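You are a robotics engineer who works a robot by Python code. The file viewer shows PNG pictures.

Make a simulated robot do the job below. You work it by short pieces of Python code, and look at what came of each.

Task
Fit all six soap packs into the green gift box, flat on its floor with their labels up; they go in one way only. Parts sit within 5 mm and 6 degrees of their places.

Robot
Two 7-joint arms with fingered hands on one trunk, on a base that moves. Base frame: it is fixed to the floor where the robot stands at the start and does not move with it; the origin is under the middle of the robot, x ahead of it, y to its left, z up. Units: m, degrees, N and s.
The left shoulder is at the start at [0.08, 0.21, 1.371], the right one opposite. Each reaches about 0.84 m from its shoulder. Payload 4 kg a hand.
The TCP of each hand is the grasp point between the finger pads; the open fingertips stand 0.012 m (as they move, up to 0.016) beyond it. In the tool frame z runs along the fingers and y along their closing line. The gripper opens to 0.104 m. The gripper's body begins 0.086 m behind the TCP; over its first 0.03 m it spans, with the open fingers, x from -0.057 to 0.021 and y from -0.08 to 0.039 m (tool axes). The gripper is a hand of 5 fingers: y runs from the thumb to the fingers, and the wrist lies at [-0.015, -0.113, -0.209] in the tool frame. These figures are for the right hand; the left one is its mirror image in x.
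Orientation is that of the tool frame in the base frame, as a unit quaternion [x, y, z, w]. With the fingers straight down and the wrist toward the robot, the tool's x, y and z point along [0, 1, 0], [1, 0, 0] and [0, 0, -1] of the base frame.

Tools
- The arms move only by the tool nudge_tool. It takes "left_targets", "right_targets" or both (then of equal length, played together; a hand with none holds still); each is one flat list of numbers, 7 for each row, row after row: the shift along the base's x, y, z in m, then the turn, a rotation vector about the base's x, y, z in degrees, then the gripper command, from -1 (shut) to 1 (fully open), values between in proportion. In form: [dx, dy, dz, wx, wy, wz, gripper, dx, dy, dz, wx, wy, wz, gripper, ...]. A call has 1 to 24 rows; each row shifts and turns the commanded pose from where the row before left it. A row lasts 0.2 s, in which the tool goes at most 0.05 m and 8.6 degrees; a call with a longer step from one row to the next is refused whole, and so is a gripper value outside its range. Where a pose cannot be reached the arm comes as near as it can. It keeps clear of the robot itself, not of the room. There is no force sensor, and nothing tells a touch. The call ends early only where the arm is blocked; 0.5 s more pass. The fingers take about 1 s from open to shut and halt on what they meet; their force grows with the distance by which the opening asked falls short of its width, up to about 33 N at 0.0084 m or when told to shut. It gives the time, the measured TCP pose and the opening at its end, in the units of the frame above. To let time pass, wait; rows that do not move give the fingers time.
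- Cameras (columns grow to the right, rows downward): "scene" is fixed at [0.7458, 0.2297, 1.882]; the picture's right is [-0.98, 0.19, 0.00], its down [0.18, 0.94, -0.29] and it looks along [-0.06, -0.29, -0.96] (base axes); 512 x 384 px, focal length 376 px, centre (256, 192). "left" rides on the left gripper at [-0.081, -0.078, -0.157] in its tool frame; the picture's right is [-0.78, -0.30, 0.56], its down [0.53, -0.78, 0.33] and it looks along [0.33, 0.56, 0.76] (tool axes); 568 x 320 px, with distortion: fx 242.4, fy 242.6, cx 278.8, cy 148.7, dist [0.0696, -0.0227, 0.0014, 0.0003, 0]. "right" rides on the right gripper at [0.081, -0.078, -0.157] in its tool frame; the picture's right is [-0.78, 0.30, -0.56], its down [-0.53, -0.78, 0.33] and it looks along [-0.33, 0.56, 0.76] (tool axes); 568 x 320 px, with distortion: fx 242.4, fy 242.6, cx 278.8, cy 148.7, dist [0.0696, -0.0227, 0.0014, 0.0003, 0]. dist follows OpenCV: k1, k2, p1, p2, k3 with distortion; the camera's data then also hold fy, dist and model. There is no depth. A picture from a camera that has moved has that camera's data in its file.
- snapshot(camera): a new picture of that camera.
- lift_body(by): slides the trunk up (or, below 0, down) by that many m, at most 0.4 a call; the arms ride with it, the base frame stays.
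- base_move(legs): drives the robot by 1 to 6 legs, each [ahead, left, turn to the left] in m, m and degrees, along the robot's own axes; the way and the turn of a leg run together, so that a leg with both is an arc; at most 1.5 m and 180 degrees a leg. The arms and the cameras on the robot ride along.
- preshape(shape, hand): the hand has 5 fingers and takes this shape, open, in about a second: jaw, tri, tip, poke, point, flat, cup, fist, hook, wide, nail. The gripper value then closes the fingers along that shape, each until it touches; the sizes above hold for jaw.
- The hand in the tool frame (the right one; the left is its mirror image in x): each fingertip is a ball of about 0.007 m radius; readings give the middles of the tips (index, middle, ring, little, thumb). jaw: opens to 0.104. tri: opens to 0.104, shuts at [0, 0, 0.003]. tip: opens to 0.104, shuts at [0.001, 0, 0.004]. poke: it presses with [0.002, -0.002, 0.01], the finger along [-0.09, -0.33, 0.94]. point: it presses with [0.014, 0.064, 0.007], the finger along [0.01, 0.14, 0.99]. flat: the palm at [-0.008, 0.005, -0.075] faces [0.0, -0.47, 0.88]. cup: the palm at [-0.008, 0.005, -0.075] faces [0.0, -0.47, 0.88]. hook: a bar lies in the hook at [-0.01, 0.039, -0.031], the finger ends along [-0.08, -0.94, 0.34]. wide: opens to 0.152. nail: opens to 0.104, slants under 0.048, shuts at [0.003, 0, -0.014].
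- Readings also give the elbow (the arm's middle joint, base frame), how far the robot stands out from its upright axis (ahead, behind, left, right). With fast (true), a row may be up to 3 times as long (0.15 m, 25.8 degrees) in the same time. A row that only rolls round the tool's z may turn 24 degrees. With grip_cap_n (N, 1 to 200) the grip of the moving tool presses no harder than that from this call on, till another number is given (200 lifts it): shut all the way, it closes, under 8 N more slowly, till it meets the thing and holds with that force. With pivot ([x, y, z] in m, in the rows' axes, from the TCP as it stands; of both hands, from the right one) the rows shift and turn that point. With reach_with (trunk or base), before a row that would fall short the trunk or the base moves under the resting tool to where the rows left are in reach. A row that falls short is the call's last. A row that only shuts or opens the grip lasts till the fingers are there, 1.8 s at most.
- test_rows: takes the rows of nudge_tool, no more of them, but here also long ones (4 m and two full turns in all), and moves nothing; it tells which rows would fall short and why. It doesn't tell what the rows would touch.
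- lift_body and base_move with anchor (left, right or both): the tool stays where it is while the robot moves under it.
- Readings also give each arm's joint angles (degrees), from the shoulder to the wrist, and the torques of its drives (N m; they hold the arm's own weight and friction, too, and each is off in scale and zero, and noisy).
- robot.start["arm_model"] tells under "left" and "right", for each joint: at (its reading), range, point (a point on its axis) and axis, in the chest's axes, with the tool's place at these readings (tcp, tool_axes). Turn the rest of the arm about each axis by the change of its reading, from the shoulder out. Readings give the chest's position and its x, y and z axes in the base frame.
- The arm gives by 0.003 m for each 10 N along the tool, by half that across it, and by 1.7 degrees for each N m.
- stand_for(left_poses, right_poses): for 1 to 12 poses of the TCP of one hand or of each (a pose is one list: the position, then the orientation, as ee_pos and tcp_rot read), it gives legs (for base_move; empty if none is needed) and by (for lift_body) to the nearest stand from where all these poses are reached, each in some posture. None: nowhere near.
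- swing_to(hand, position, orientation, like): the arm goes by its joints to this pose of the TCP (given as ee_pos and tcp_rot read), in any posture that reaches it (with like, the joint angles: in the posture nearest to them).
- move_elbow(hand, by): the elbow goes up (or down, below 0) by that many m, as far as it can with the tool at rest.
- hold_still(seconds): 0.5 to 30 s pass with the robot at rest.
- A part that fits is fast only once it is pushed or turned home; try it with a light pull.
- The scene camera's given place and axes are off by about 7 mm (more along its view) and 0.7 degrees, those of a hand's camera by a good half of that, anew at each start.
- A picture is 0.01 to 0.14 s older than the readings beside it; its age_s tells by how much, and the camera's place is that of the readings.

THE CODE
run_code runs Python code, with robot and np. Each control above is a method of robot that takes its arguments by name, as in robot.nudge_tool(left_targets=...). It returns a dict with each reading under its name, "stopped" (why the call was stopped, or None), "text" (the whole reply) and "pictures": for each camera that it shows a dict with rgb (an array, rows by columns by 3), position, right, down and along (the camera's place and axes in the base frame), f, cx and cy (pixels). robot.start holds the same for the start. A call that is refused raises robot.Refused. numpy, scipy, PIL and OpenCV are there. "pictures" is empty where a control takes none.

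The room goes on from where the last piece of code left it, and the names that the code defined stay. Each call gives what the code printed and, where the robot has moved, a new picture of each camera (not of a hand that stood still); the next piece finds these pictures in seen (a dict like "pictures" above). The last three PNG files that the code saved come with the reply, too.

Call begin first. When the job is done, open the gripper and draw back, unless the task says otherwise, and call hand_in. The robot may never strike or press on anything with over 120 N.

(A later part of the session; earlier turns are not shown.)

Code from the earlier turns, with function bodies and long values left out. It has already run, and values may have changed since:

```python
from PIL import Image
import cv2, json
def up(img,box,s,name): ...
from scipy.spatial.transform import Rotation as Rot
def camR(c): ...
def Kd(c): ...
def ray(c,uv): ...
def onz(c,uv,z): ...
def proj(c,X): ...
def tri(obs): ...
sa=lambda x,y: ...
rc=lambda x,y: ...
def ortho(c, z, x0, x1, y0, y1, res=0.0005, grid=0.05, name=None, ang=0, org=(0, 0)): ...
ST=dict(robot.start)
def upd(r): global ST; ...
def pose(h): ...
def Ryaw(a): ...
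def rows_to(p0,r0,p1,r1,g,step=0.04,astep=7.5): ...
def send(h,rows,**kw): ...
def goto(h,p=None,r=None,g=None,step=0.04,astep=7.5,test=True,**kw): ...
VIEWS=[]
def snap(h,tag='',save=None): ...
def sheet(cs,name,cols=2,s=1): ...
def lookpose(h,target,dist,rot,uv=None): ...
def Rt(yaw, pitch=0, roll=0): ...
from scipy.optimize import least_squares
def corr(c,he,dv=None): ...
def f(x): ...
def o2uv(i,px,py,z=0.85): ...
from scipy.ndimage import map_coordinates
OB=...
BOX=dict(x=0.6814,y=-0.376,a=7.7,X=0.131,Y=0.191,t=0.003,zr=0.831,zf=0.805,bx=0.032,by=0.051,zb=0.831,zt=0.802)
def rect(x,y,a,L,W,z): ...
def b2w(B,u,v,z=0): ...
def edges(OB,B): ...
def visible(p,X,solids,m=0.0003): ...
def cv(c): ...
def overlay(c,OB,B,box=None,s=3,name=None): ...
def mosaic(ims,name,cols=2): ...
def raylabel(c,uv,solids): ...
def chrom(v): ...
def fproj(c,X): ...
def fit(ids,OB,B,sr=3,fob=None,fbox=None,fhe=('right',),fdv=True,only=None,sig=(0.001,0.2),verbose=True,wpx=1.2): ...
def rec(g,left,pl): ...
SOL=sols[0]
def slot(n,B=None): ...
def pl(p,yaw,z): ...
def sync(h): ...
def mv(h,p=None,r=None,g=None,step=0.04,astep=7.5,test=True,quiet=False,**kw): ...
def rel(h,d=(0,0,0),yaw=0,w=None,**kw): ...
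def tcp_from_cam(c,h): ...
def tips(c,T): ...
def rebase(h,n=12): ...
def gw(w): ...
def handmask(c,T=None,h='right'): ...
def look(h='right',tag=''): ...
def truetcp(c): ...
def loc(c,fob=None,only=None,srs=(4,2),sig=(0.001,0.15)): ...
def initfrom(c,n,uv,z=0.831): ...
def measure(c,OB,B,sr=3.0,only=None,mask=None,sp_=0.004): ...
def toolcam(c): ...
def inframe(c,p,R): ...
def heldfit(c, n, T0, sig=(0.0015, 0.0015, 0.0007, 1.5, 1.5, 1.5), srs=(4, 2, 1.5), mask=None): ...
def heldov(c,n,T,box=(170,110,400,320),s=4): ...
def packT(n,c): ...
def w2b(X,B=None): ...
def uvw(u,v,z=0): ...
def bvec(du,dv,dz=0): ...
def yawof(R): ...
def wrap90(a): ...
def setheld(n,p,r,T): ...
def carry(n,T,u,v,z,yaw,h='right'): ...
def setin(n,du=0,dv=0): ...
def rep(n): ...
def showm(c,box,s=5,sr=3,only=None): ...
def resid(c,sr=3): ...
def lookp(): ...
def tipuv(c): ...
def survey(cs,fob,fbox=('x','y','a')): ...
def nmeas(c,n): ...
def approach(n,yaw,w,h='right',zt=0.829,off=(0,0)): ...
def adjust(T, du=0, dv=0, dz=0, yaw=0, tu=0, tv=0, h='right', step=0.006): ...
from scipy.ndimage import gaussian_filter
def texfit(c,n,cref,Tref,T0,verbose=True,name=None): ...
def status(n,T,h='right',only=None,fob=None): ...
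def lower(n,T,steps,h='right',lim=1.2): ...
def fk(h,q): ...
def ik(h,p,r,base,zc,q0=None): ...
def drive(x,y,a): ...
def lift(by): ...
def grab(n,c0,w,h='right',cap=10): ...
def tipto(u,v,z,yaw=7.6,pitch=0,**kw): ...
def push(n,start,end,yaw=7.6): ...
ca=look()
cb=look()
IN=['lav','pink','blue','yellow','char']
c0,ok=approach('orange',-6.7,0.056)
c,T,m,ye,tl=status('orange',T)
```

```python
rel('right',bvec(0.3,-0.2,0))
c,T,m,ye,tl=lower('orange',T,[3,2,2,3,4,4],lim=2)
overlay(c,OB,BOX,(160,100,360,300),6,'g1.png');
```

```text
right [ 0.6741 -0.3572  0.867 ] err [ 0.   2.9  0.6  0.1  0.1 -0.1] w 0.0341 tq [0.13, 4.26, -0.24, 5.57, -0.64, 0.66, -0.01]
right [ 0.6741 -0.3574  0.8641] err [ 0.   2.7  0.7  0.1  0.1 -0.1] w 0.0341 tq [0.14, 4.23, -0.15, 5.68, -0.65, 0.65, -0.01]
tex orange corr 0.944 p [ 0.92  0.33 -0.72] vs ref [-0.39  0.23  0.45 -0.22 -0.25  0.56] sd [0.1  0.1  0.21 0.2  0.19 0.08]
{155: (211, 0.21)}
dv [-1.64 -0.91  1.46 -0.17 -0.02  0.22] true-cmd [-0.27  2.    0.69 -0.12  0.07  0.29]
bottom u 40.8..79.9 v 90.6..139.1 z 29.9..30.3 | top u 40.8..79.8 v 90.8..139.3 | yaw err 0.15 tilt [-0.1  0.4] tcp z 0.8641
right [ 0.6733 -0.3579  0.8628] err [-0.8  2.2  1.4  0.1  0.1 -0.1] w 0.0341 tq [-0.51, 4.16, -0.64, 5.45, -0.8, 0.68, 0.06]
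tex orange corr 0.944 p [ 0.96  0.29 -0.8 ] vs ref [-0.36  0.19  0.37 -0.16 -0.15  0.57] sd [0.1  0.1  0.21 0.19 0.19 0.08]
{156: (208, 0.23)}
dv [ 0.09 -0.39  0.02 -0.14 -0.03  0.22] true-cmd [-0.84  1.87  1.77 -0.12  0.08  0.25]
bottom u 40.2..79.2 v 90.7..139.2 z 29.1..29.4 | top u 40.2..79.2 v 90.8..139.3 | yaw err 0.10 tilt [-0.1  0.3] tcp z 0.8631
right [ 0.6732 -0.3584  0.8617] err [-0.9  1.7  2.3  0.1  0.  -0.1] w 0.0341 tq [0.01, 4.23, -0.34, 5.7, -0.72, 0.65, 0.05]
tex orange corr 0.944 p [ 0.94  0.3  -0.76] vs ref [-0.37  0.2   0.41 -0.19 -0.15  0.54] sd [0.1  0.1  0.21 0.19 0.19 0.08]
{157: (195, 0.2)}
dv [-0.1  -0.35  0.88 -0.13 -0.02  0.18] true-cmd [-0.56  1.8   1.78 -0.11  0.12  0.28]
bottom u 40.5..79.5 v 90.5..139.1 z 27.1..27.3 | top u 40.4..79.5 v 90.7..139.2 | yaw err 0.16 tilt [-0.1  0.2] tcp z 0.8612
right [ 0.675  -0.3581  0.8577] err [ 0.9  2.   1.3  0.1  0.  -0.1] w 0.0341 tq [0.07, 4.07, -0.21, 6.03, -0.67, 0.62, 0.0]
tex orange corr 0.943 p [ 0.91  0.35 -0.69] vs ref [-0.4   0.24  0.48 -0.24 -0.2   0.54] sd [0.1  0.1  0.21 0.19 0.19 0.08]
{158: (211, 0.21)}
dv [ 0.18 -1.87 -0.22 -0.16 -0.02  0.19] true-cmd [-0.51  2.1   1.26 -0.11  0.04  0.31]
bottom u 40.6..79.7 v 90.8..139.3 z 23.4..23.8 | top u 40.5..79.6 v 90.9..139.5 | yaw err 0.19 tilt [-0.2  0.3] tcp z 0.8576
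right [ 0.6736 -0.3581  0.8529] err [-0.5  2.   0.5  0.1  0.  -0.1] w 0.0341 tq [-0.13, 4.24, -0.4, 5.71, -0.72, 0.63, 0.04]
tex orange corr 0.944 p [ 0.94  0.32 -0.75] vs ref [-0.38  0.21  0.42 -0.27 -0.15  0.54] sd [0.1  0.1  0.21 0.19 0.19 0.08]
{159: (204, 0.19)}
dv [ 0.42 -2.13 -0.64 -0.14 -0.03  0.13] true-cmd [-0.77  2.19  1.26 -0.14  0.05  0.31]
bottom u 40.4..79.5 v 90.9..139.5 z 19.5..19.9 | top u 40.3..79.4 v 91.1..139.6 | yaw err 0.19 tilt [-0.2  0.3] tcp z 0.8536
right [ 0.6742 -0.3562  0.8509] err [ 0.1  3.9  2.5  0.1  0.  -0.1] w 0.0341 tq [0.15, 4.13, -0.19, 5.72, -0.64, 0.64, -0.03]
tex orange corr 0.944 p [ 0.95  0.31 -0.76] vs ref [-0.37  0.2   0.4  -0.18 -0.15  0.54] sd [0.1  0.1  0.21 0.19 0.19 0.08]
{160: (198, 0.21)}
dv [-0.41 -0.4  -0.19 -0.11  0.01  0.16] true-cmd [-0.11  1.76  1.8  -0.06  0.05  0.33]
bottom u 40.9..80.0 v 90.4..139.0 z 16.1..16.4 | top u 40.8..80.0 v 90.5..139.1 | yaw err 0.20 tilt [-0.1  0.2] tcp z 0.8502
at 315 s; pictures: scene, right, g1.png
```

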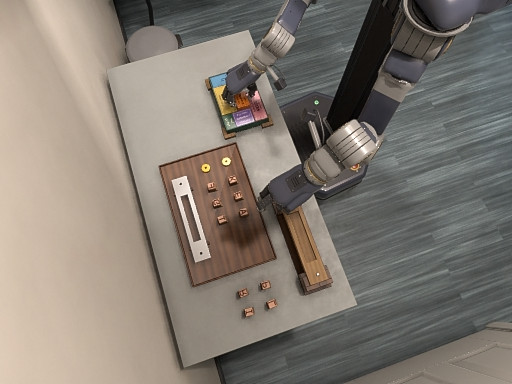

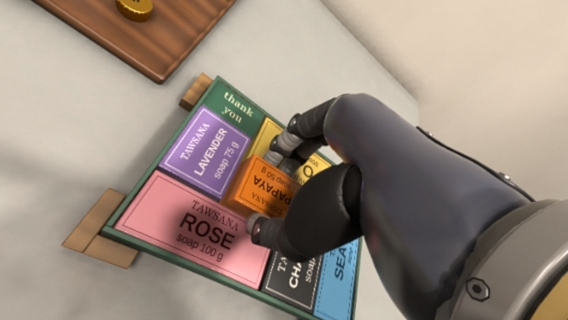

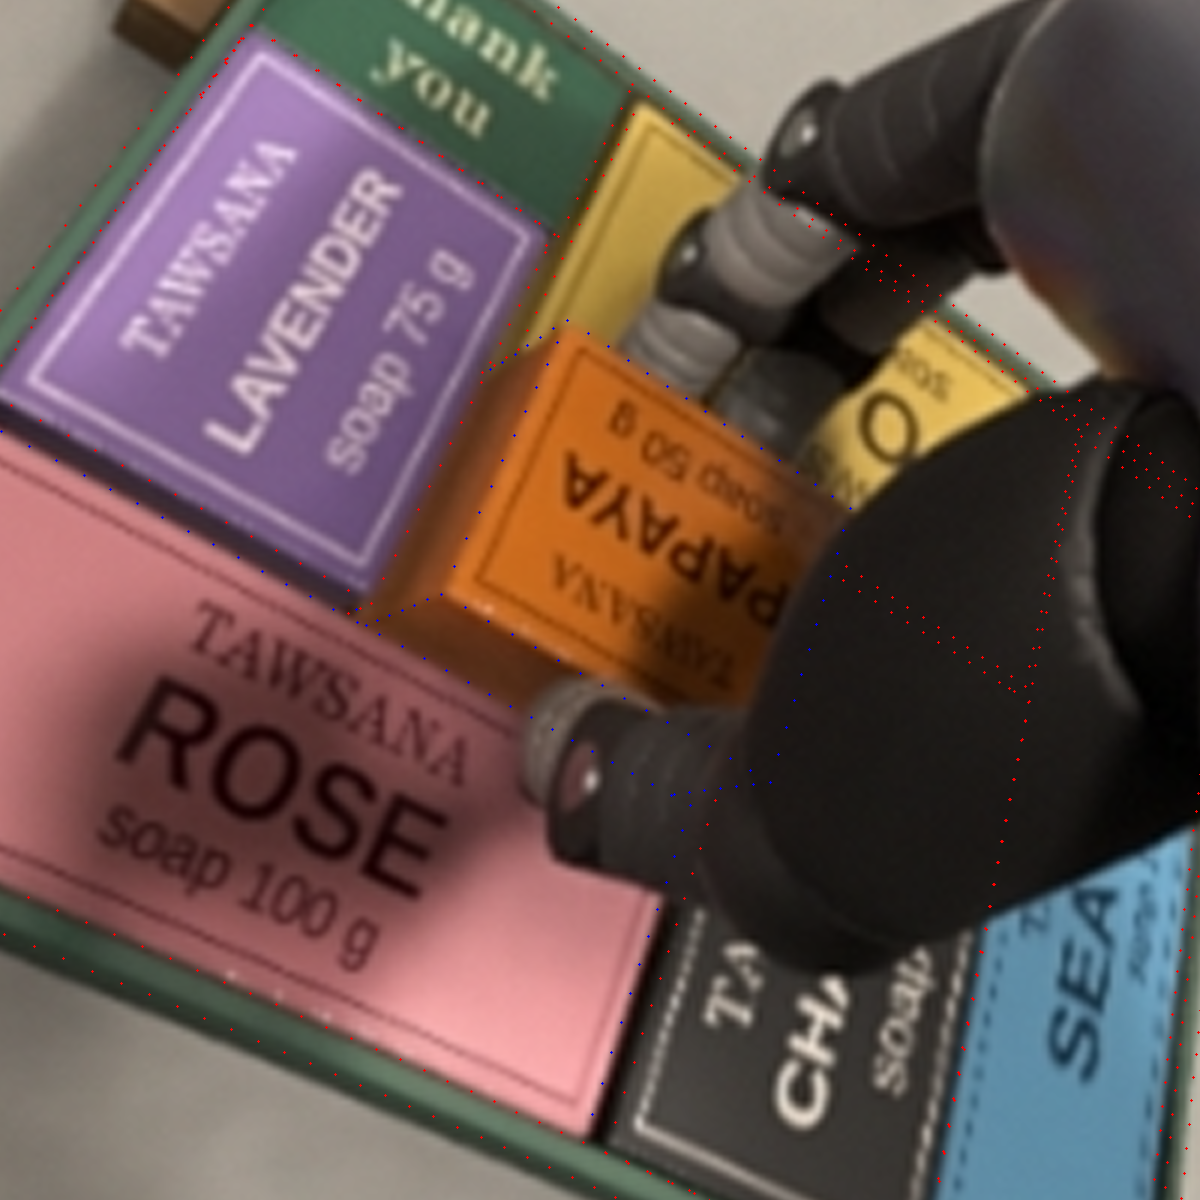

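```python
rel('right',[0,0,-0.002],step=0.002)
mv('right',g=gw(0.047));upd(robot.hold_still(seconds=0.5))
rel('right',[0,0,0.04],step=0.02)
setin('orange');OB['orange'][5]=0.8347
cs=[]
for p,r_ in(([0.70,-0.46,0.95],Rt(15)),([0.755,-0.47,0.95],Rt(50)),([0.64,-0.50,0.97],Rt(15,-12,-15))):
    try: mv('right',p,r_,g=gw(0.08));cs.append(look())
    except RuntimeError as e: print(e)
IN=list(SOL)
for sr in(3,2,1.5): fit([c['id'] for c in cs],OB,BOX,sr,fob={n:[0,1,2,5] for n in IN},fbox=[],fhe=(),sig=(0.001,0.1),verbose=sr==1.5)
for n in IN: rep(n)
mosaic([cv2.resize(c['rgb'][0:320,0:310],None,fx=3,fy=3,interpolation=cv2.INTER_CUBIC) for c in cs[1:]],'g1.png')
```

```text
right [ 0.6737 -0.3569  0.8471] err [-0.4  3.2  0.7  0.1  0.  -0.1] w 0.0339 tq [-0.1, 4.37, -0.39, 5.87, -0.7, 0.55, 0.01]
right [ 0.6737 -0.3569  0.8475] err [-0.4  3.2  1.1  0.1  0.  -0.1] w 0.0468 tq [-0.13, 4.24, -0.34, 5.64, -0.68, 0.53, 0.01]
right [ 0.6749 -0.3598  0.887 ] err [ 0.8  0.3  0.6  0.1 -0.  -0.1] w 0.0469 tq [-0.15, 5.0, -0.44, 5.1, -0.66, 0.52, 0.0]
right [ 0.6992 -0.4581  0.9504] err [-0.8  1.9  0.4  0.3  0.  -0. ] w 0.0801 tq [-0.59, 3.49, -0.5, 4.64, -0.32, 0.71, 0.06]
right [ 0.756  -0.4684  0.9517] err [1.  1.6 1.7 0.2 0.3 0.1] w 0.0801 tq [-0.11, 5.53, -0.99, 4.77, 0.39, 0.75, 0.05]
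right [ 0.6387 -0.4968  0.9725] err [-1.3  3.2  2.5  0.   0.1  0.1] w 0.0801 tq [0.33, -0.75, 0.1, 5.07, -0.78, 0.6, -0.01]
{161: (275, 0.12), 162: (320, 0.17), 163: (240, 0.13)}
blue [ 0.6953 -0.4505  7.657   0.1284  0.0388  0.8359  0.8053] [0.3 0.1 0.2 0.9]
char [ 0.6596 -0.411   7.7882  0.0787  0.049   0.8383  0.8053] [0.1 0.2 0.3 0.9]
pink [ 0.6297 -0.338  97.506   0.0986  0.0392  0.8363  0.8053] [0.4 0.3 0.7 0.9]
orange [  0.6732  -0.3582 101.3107   0.0484   0.0389   0.8356   0.8053] [0.3 0.3 0.5 0.7]
lav [ 0.6778 -0.3064  7.6457  0.0588  0.049   0.8362  0.8053] [0.2 0.3 0.4 0.5]
yellow [ 0.7221 -0.3774 97.4628  0.0985  0.0491  0.8367  0.8053] [0.2 0.2 0.3 0.5]
blue u 4.6..133.0 v 0.1..39.1 top 30.6 yaw -0.07 centre off [ 3.6 -0.5]
char u -0.6..78.1 v 39.0..88.1 top 33.0 yaw 0.06 centre off [-1.5 -1.6]
pink u -0.8..38.8 v 90.6..189.3 top 31.0 yaw -0.22 centre off [-1.3 -0.2]
orange u 38.4..80.3 v 88.7..139.5 top 30.3 yaw 3.58 centre off [-0.9 -1.1]
lav u 41.4..100.3 v 140.3..189.3 top 30.9 yaw -0.08 centre off [ 0.6 -0.4]
yellow u 80.5..130.0 v 39.1..137.8 top 31.4 yaw -0.27 centre off [-0.  -1.7]
at 323 s; pictures: scene, right, g1.png
```

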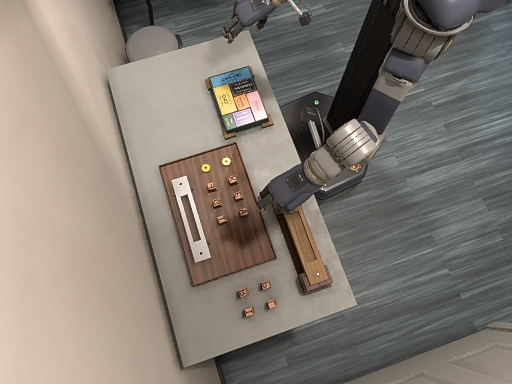

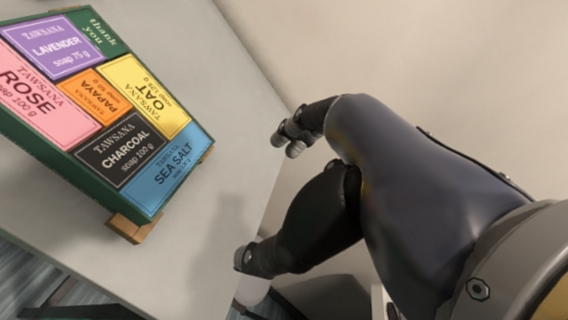

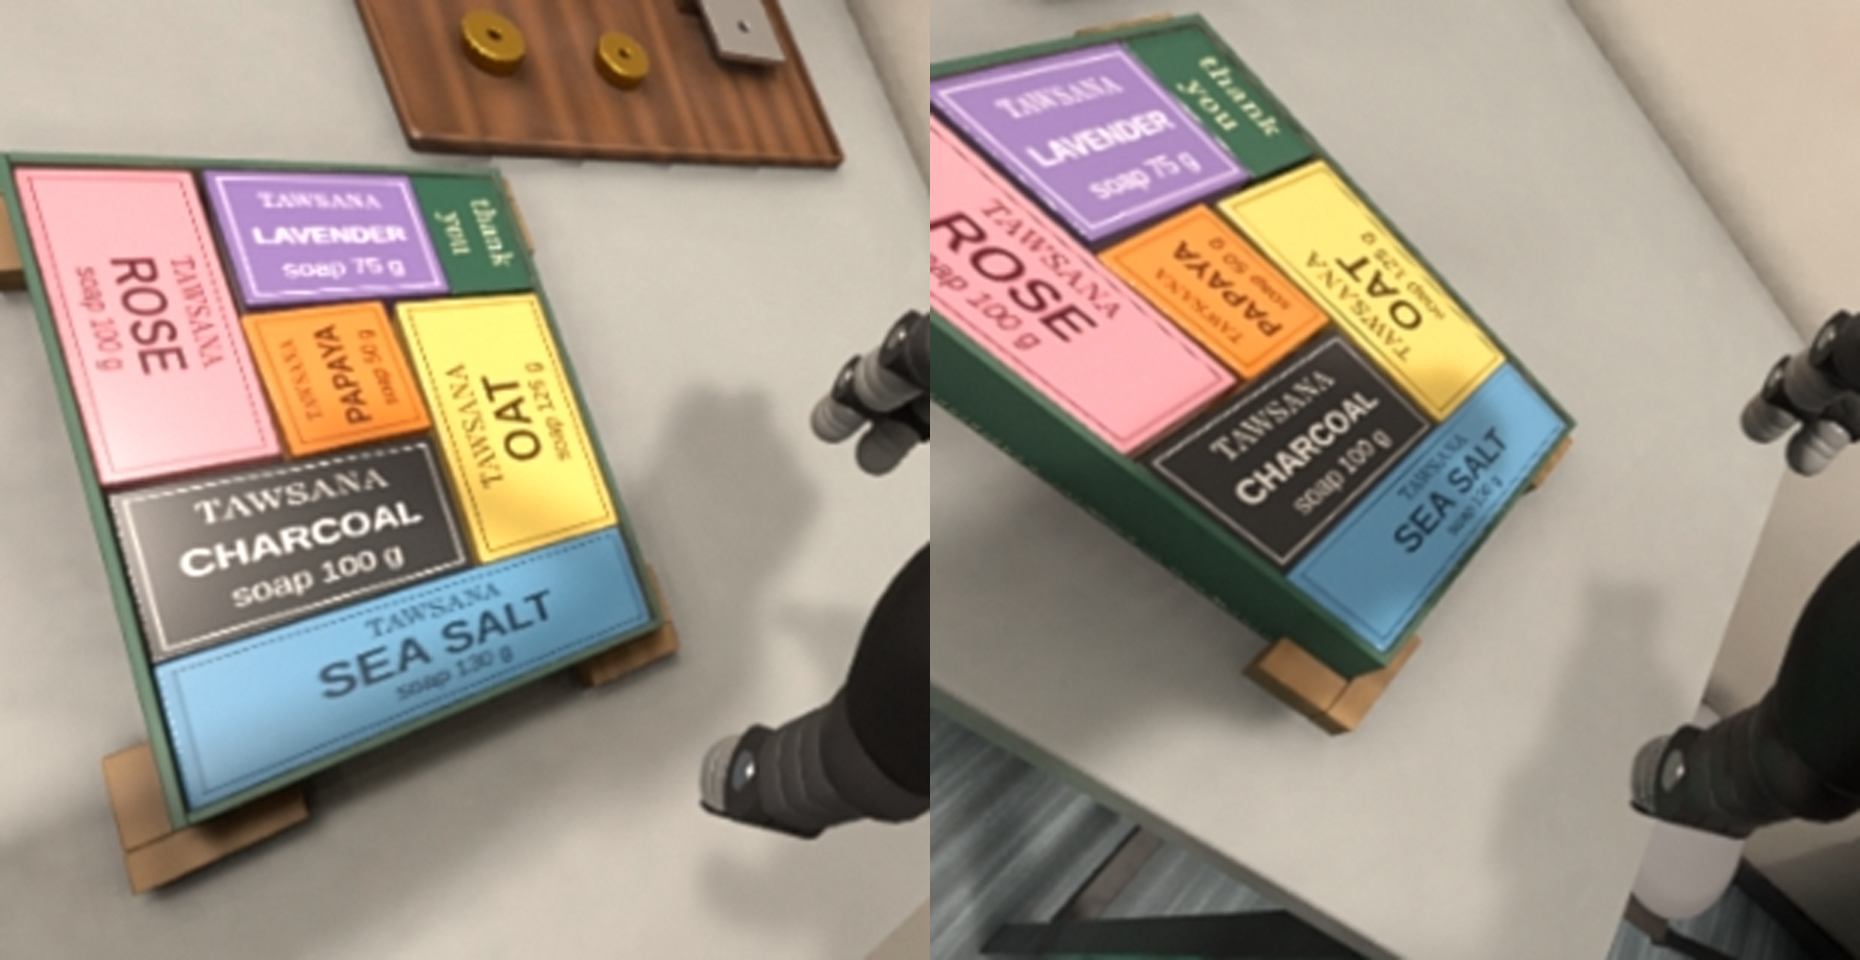

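```python
from scipy.ndimage import spline_filter
setin('blue',-0.5,-0.6)
for n in IN: OB[n][5]=0.8350
for c in cs: loc(c,only=['box'],srs=(2,1.5))
def plane(L_,W_,x,y,a,cs):
    rs=0.0005;gx,gy=np.meshgrid(np.arange(-L_/2+0.002,L_/2-0.002,rs),np.arange(-W_/2+0.002,W_/2-0.002,rs),indexing='ij')
    X=Rot.from_euler('z',a,degrees=True).apply(np.c_[gx.ravel(),gy.ravel(),0*gx.ravel()])+[x,y,0.835]
    Is=[spline_filter(np.log(gaussian_filter(c['rgb'].astype(float).mean(2),0.7)+8)) for c in cs];cc=[cv(c) for c in cs]
    ok=[((fproj(c,X)>3)&(fproj(c,X)<[564,316])).all(1) for c in cc]
    def hp(k,p):
        Y=X.copy();Y[:,2]+=p[0]*1e-3+np.radians(p[1])*gx.ravel()+np.radians(p[2])*gy.ravel()
        A=map_coordinates(Is[k],fproj(cc[k],Y).T[::-1],order=3,prefilter=False,mode='nearest').reshape(gx.shape);A=(A-gaussian_filter(A,5)).ravel();return A/A[ok[k]].std()
    f=lambda p:np.concatenate([(hp(i,p)-hp(j,p))*(ok[i]&ok[j]) for i,j in((0,1),(1,2),(0,2))])
    s=least_squares(f,np.zeros(3),loss='soft_l1');return s.x.round(1),np.sqrt(np.mean(s.fun**2)).round(2)
for n in IN: o=OB[n];print(n,plane(o[3],o[4],o[0],o[1],o[2],cs))
b=b2w(BOX,0.0502,0.0702);print('block',plane(0.03,0.05,b[0],b[1],BOX['a'],cs))
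im=ortho(cv(cs[1]),0.835,-0.08,0.08,-0.11,0.11,0.0002,0,None,BOX['a'],(BOX['x'],BOX['y']))
for n,(u,v,a,b) in SOL.items(): cv2.rectangle(im,(int((0.11+0.095-(v+b)*.01)/0.0002),int((0.08+0.065-(u+a)*.01)/0.0002)),(int((0.11+0.095-v*.01)/0.0002),int((0.08+0.065-u*.01)/0.0002)),(255,0,0),1)
Image.fromarray(im).save('g1.png')
```

```text
{161: (100, 0.37)}
dv [-0.15 -0.56  0.32 -0.02  0.09  0.09] true-cmd [-0.91  2.12  1.24  0.31  0.24 -0.07]
{162: (156, 0.23)}
dv [ 0.21 -1.44  0.89 -0.03  0.02  0.01] true-cmd [-0.5   1.38  2.27  0.18  0.3   0.15]
{163: (88, 0.29)}
dv [-0.25 -0.8   1.76 -0.01  0.06  0.15] true-cmd [-1.37  2.35  2.43  0.09  0.23  0.1 ]
blue (array([ 0.5, -0.2,  0.3]), np.float64(0.35))
char (array([ 0.7, -0.2, -0.1]), np.float64(0.37))
pink (array([ 0.7, -0.2, -0. ]), np.float64(0.27))
orange (array([0.6, 0. , 0.2]), np.float64(0.27))
lav (array([ 0.4, -0.6,  0.3]), np.float64(0.34))
yellow (array([0.5, 0. , 0.8]), np.float64(0.32))
block (array([ 0.7, -1.1,  0.9]), np.float64(0.4))
at 323 s; pictures: g1.png
```

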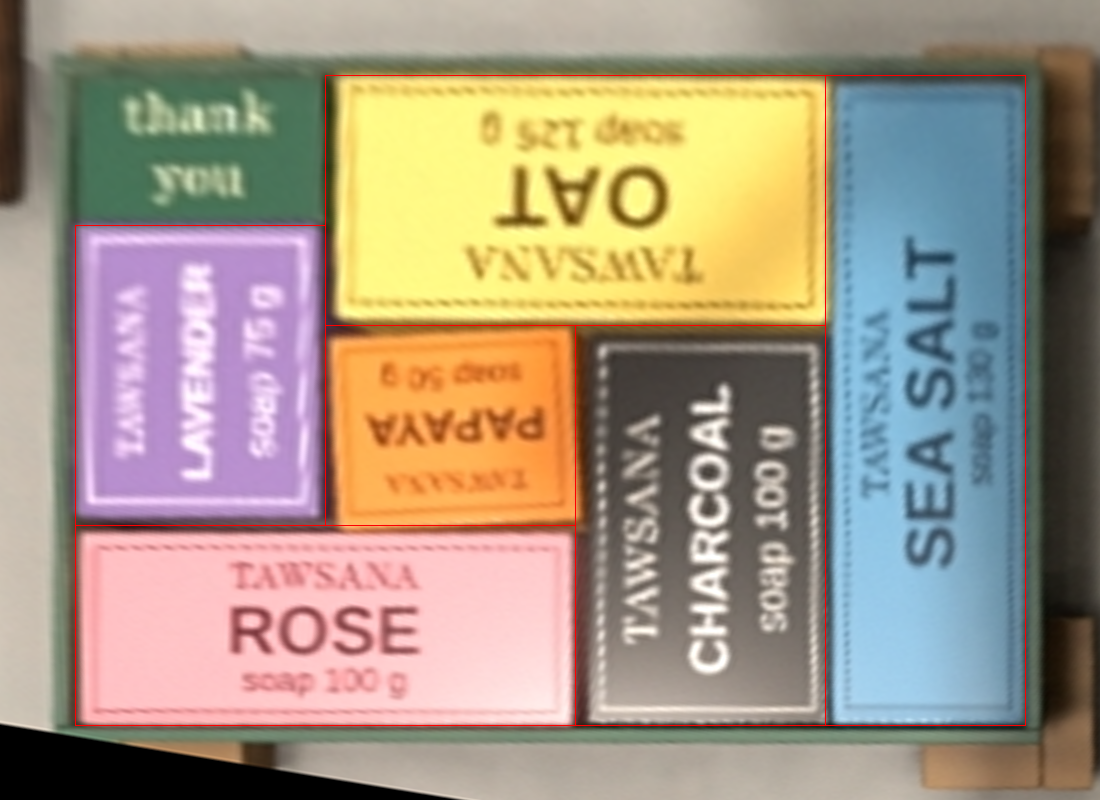

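```python
mv('right',[0.68,-0.58,1.05],Ryaw(15),g=1)
mv('left',g=1)
lift(0.09);drive(0.10,-0.45,10)
upd(robot.hold_still(seconds=2))
s2=snap('scene')
mosaic([cv2.resize(q['rgb'][20:384,100:370],None,fx=3,fy=3,interpolation=cv2.INTER_CUBIC) for q in(VIEWS[0],s2)],'g1.png')
print(ST['left_gripper_width'],ST['right_gripper_width'])
```

```text
right hand would fall short: row 1, 2 (row 1: the arm would meet the robot's body; short by 0.041 m and 7.0 degrees; the last pose is in reach with the trunk moved by -0.05 m; with reach_with the robot looks for a place from which the rows are in reach)
right fingertips at the last pose, as now bent (base frame): [[0.723, -0.559, 1.047], [0.727, -0.575, 1.047], [0.679, -0.605, 1.107], [0.681, -0.616, 1.113], [0.633, -0.591, 1.048]]
Traceback (most recent call last):
  File "code75", line 2, in <module>
    mv('right',[0.68,-0.58,1.05],Ryaw(15),g=1)
    ~~^^^^^^^^^^^^^^^^^^^^^^^^^^^^^^^^^^^^^^^^
  File "code13", line 21, in mv
    print(t['text']); raise RuntimeError('not in reach')
                      ^^^^^^^^^^^^^^^^^^^^^^^^^^^^^^^^^^
RuntimeError: not in reach
at 323 s; pictures: scene
```

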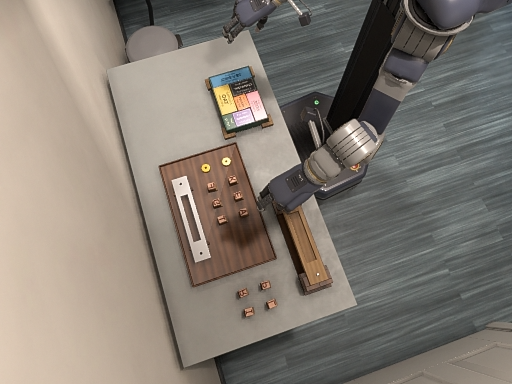

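```python
mv('right',g=1);mv('left',g=1)
lift(0.10);drive(0.10,-0.45,12)
upd(robot.hold_still(seconds=2))
s2=snap('scene')
mosaic([cv2.resize(q['rgb'][20:384,100:370],None,fx=3,fy=3,interpolation=cv2.INTER_CUBIC) for q in(VIEWS[0],s2)],'g1.png')
print(ST['left_gripper_width'],ST['right_gripper_width'])
```

```text
right [ 0.6383 -0.497   0.9722] err [-1.7  3.   2.2  0.   0.3  0. ] w 0.0992 tq [-0.15, -1.06, -0.11, 5.28, -0.84, 0.67, 0.03]
left [0.6385 0.0204 1.0512] err [-1.5  0.4  1.2 -0.1 -0.2 -0. ] w 0.0944 tq [-0.95, 8.84, -0.38, 3.73, 0.18, 0.54, 0.1]
[0.3007, -0.4241, 1.369] [0.6378, 0.0186, 1.1504] [0.6381, -0.4986, 1.0714]
[0.0966, -0.4397, 11.8] [0.4584, -0.0184, 1.1495] [0.4316, -0.5339, 1.0695]
0.0944 0.0992
at 341 s; pictures: scene, right, left, g1.png
```

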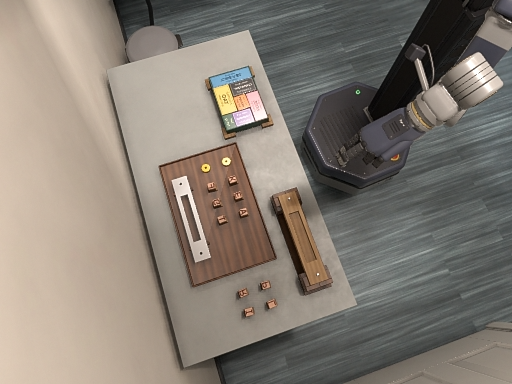

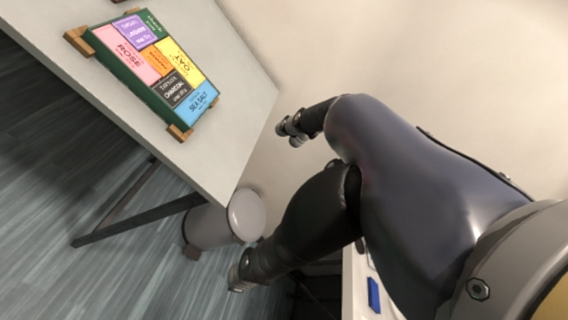

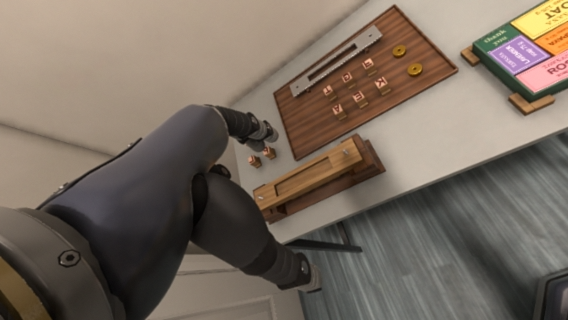

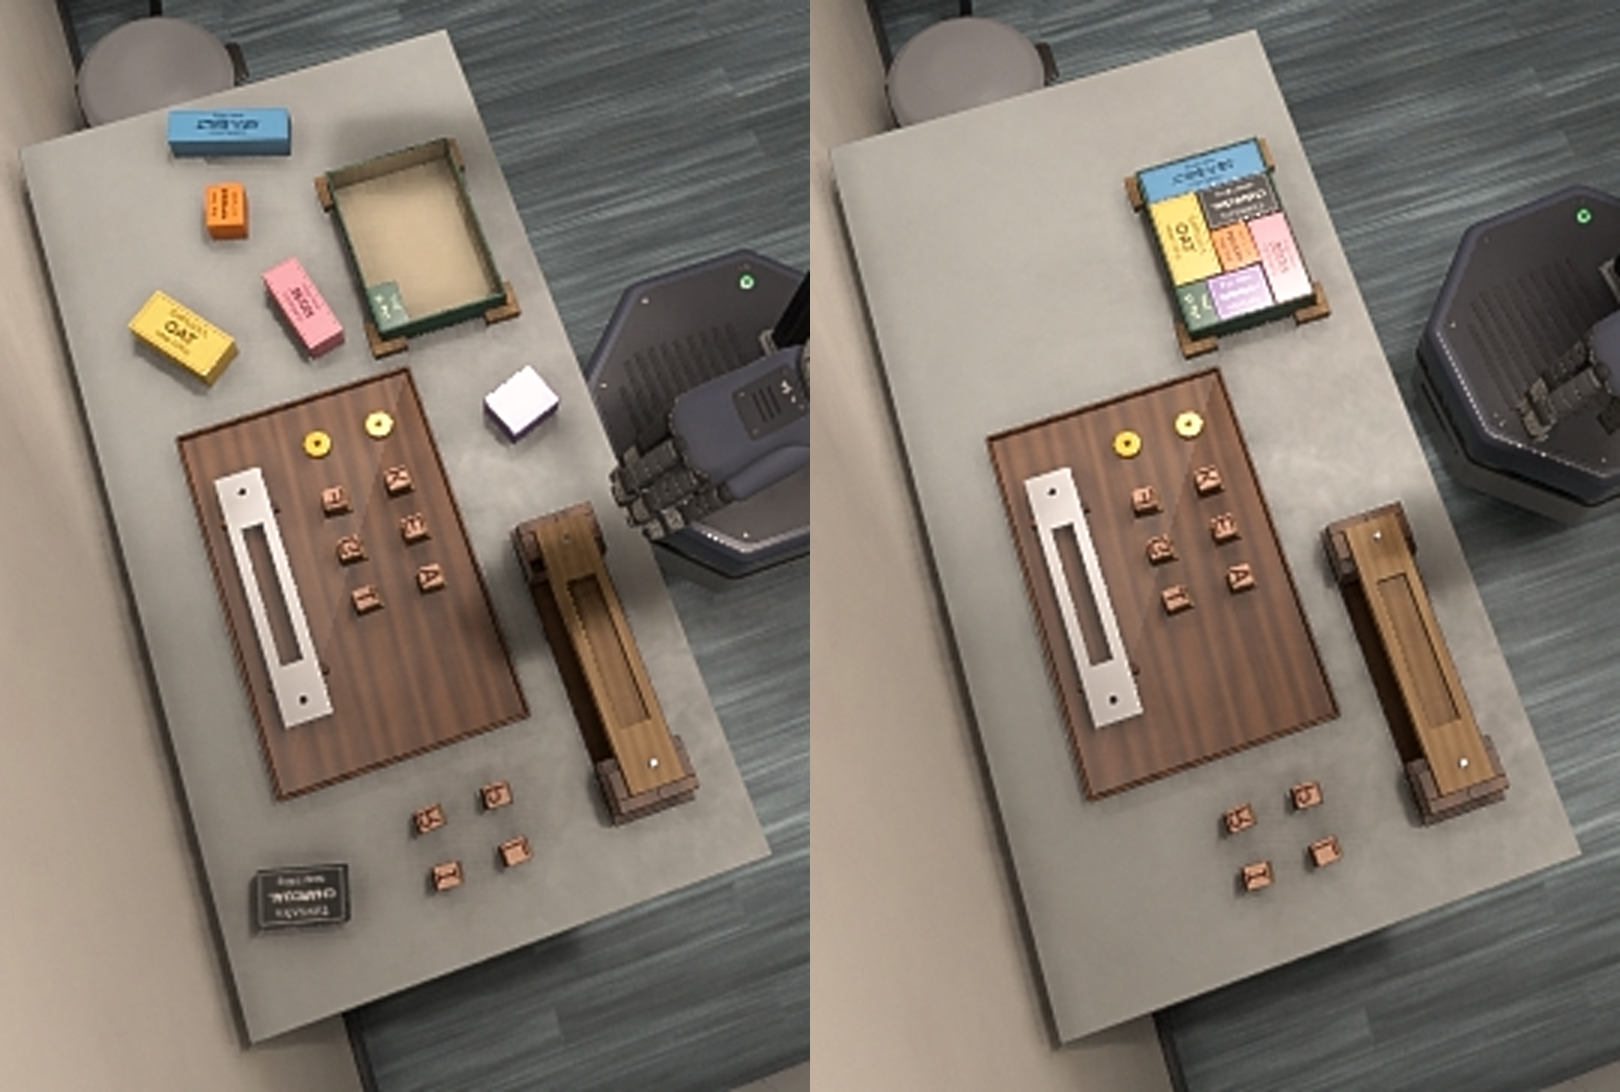

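Request:
hand_in()

```text
Handed in.
```

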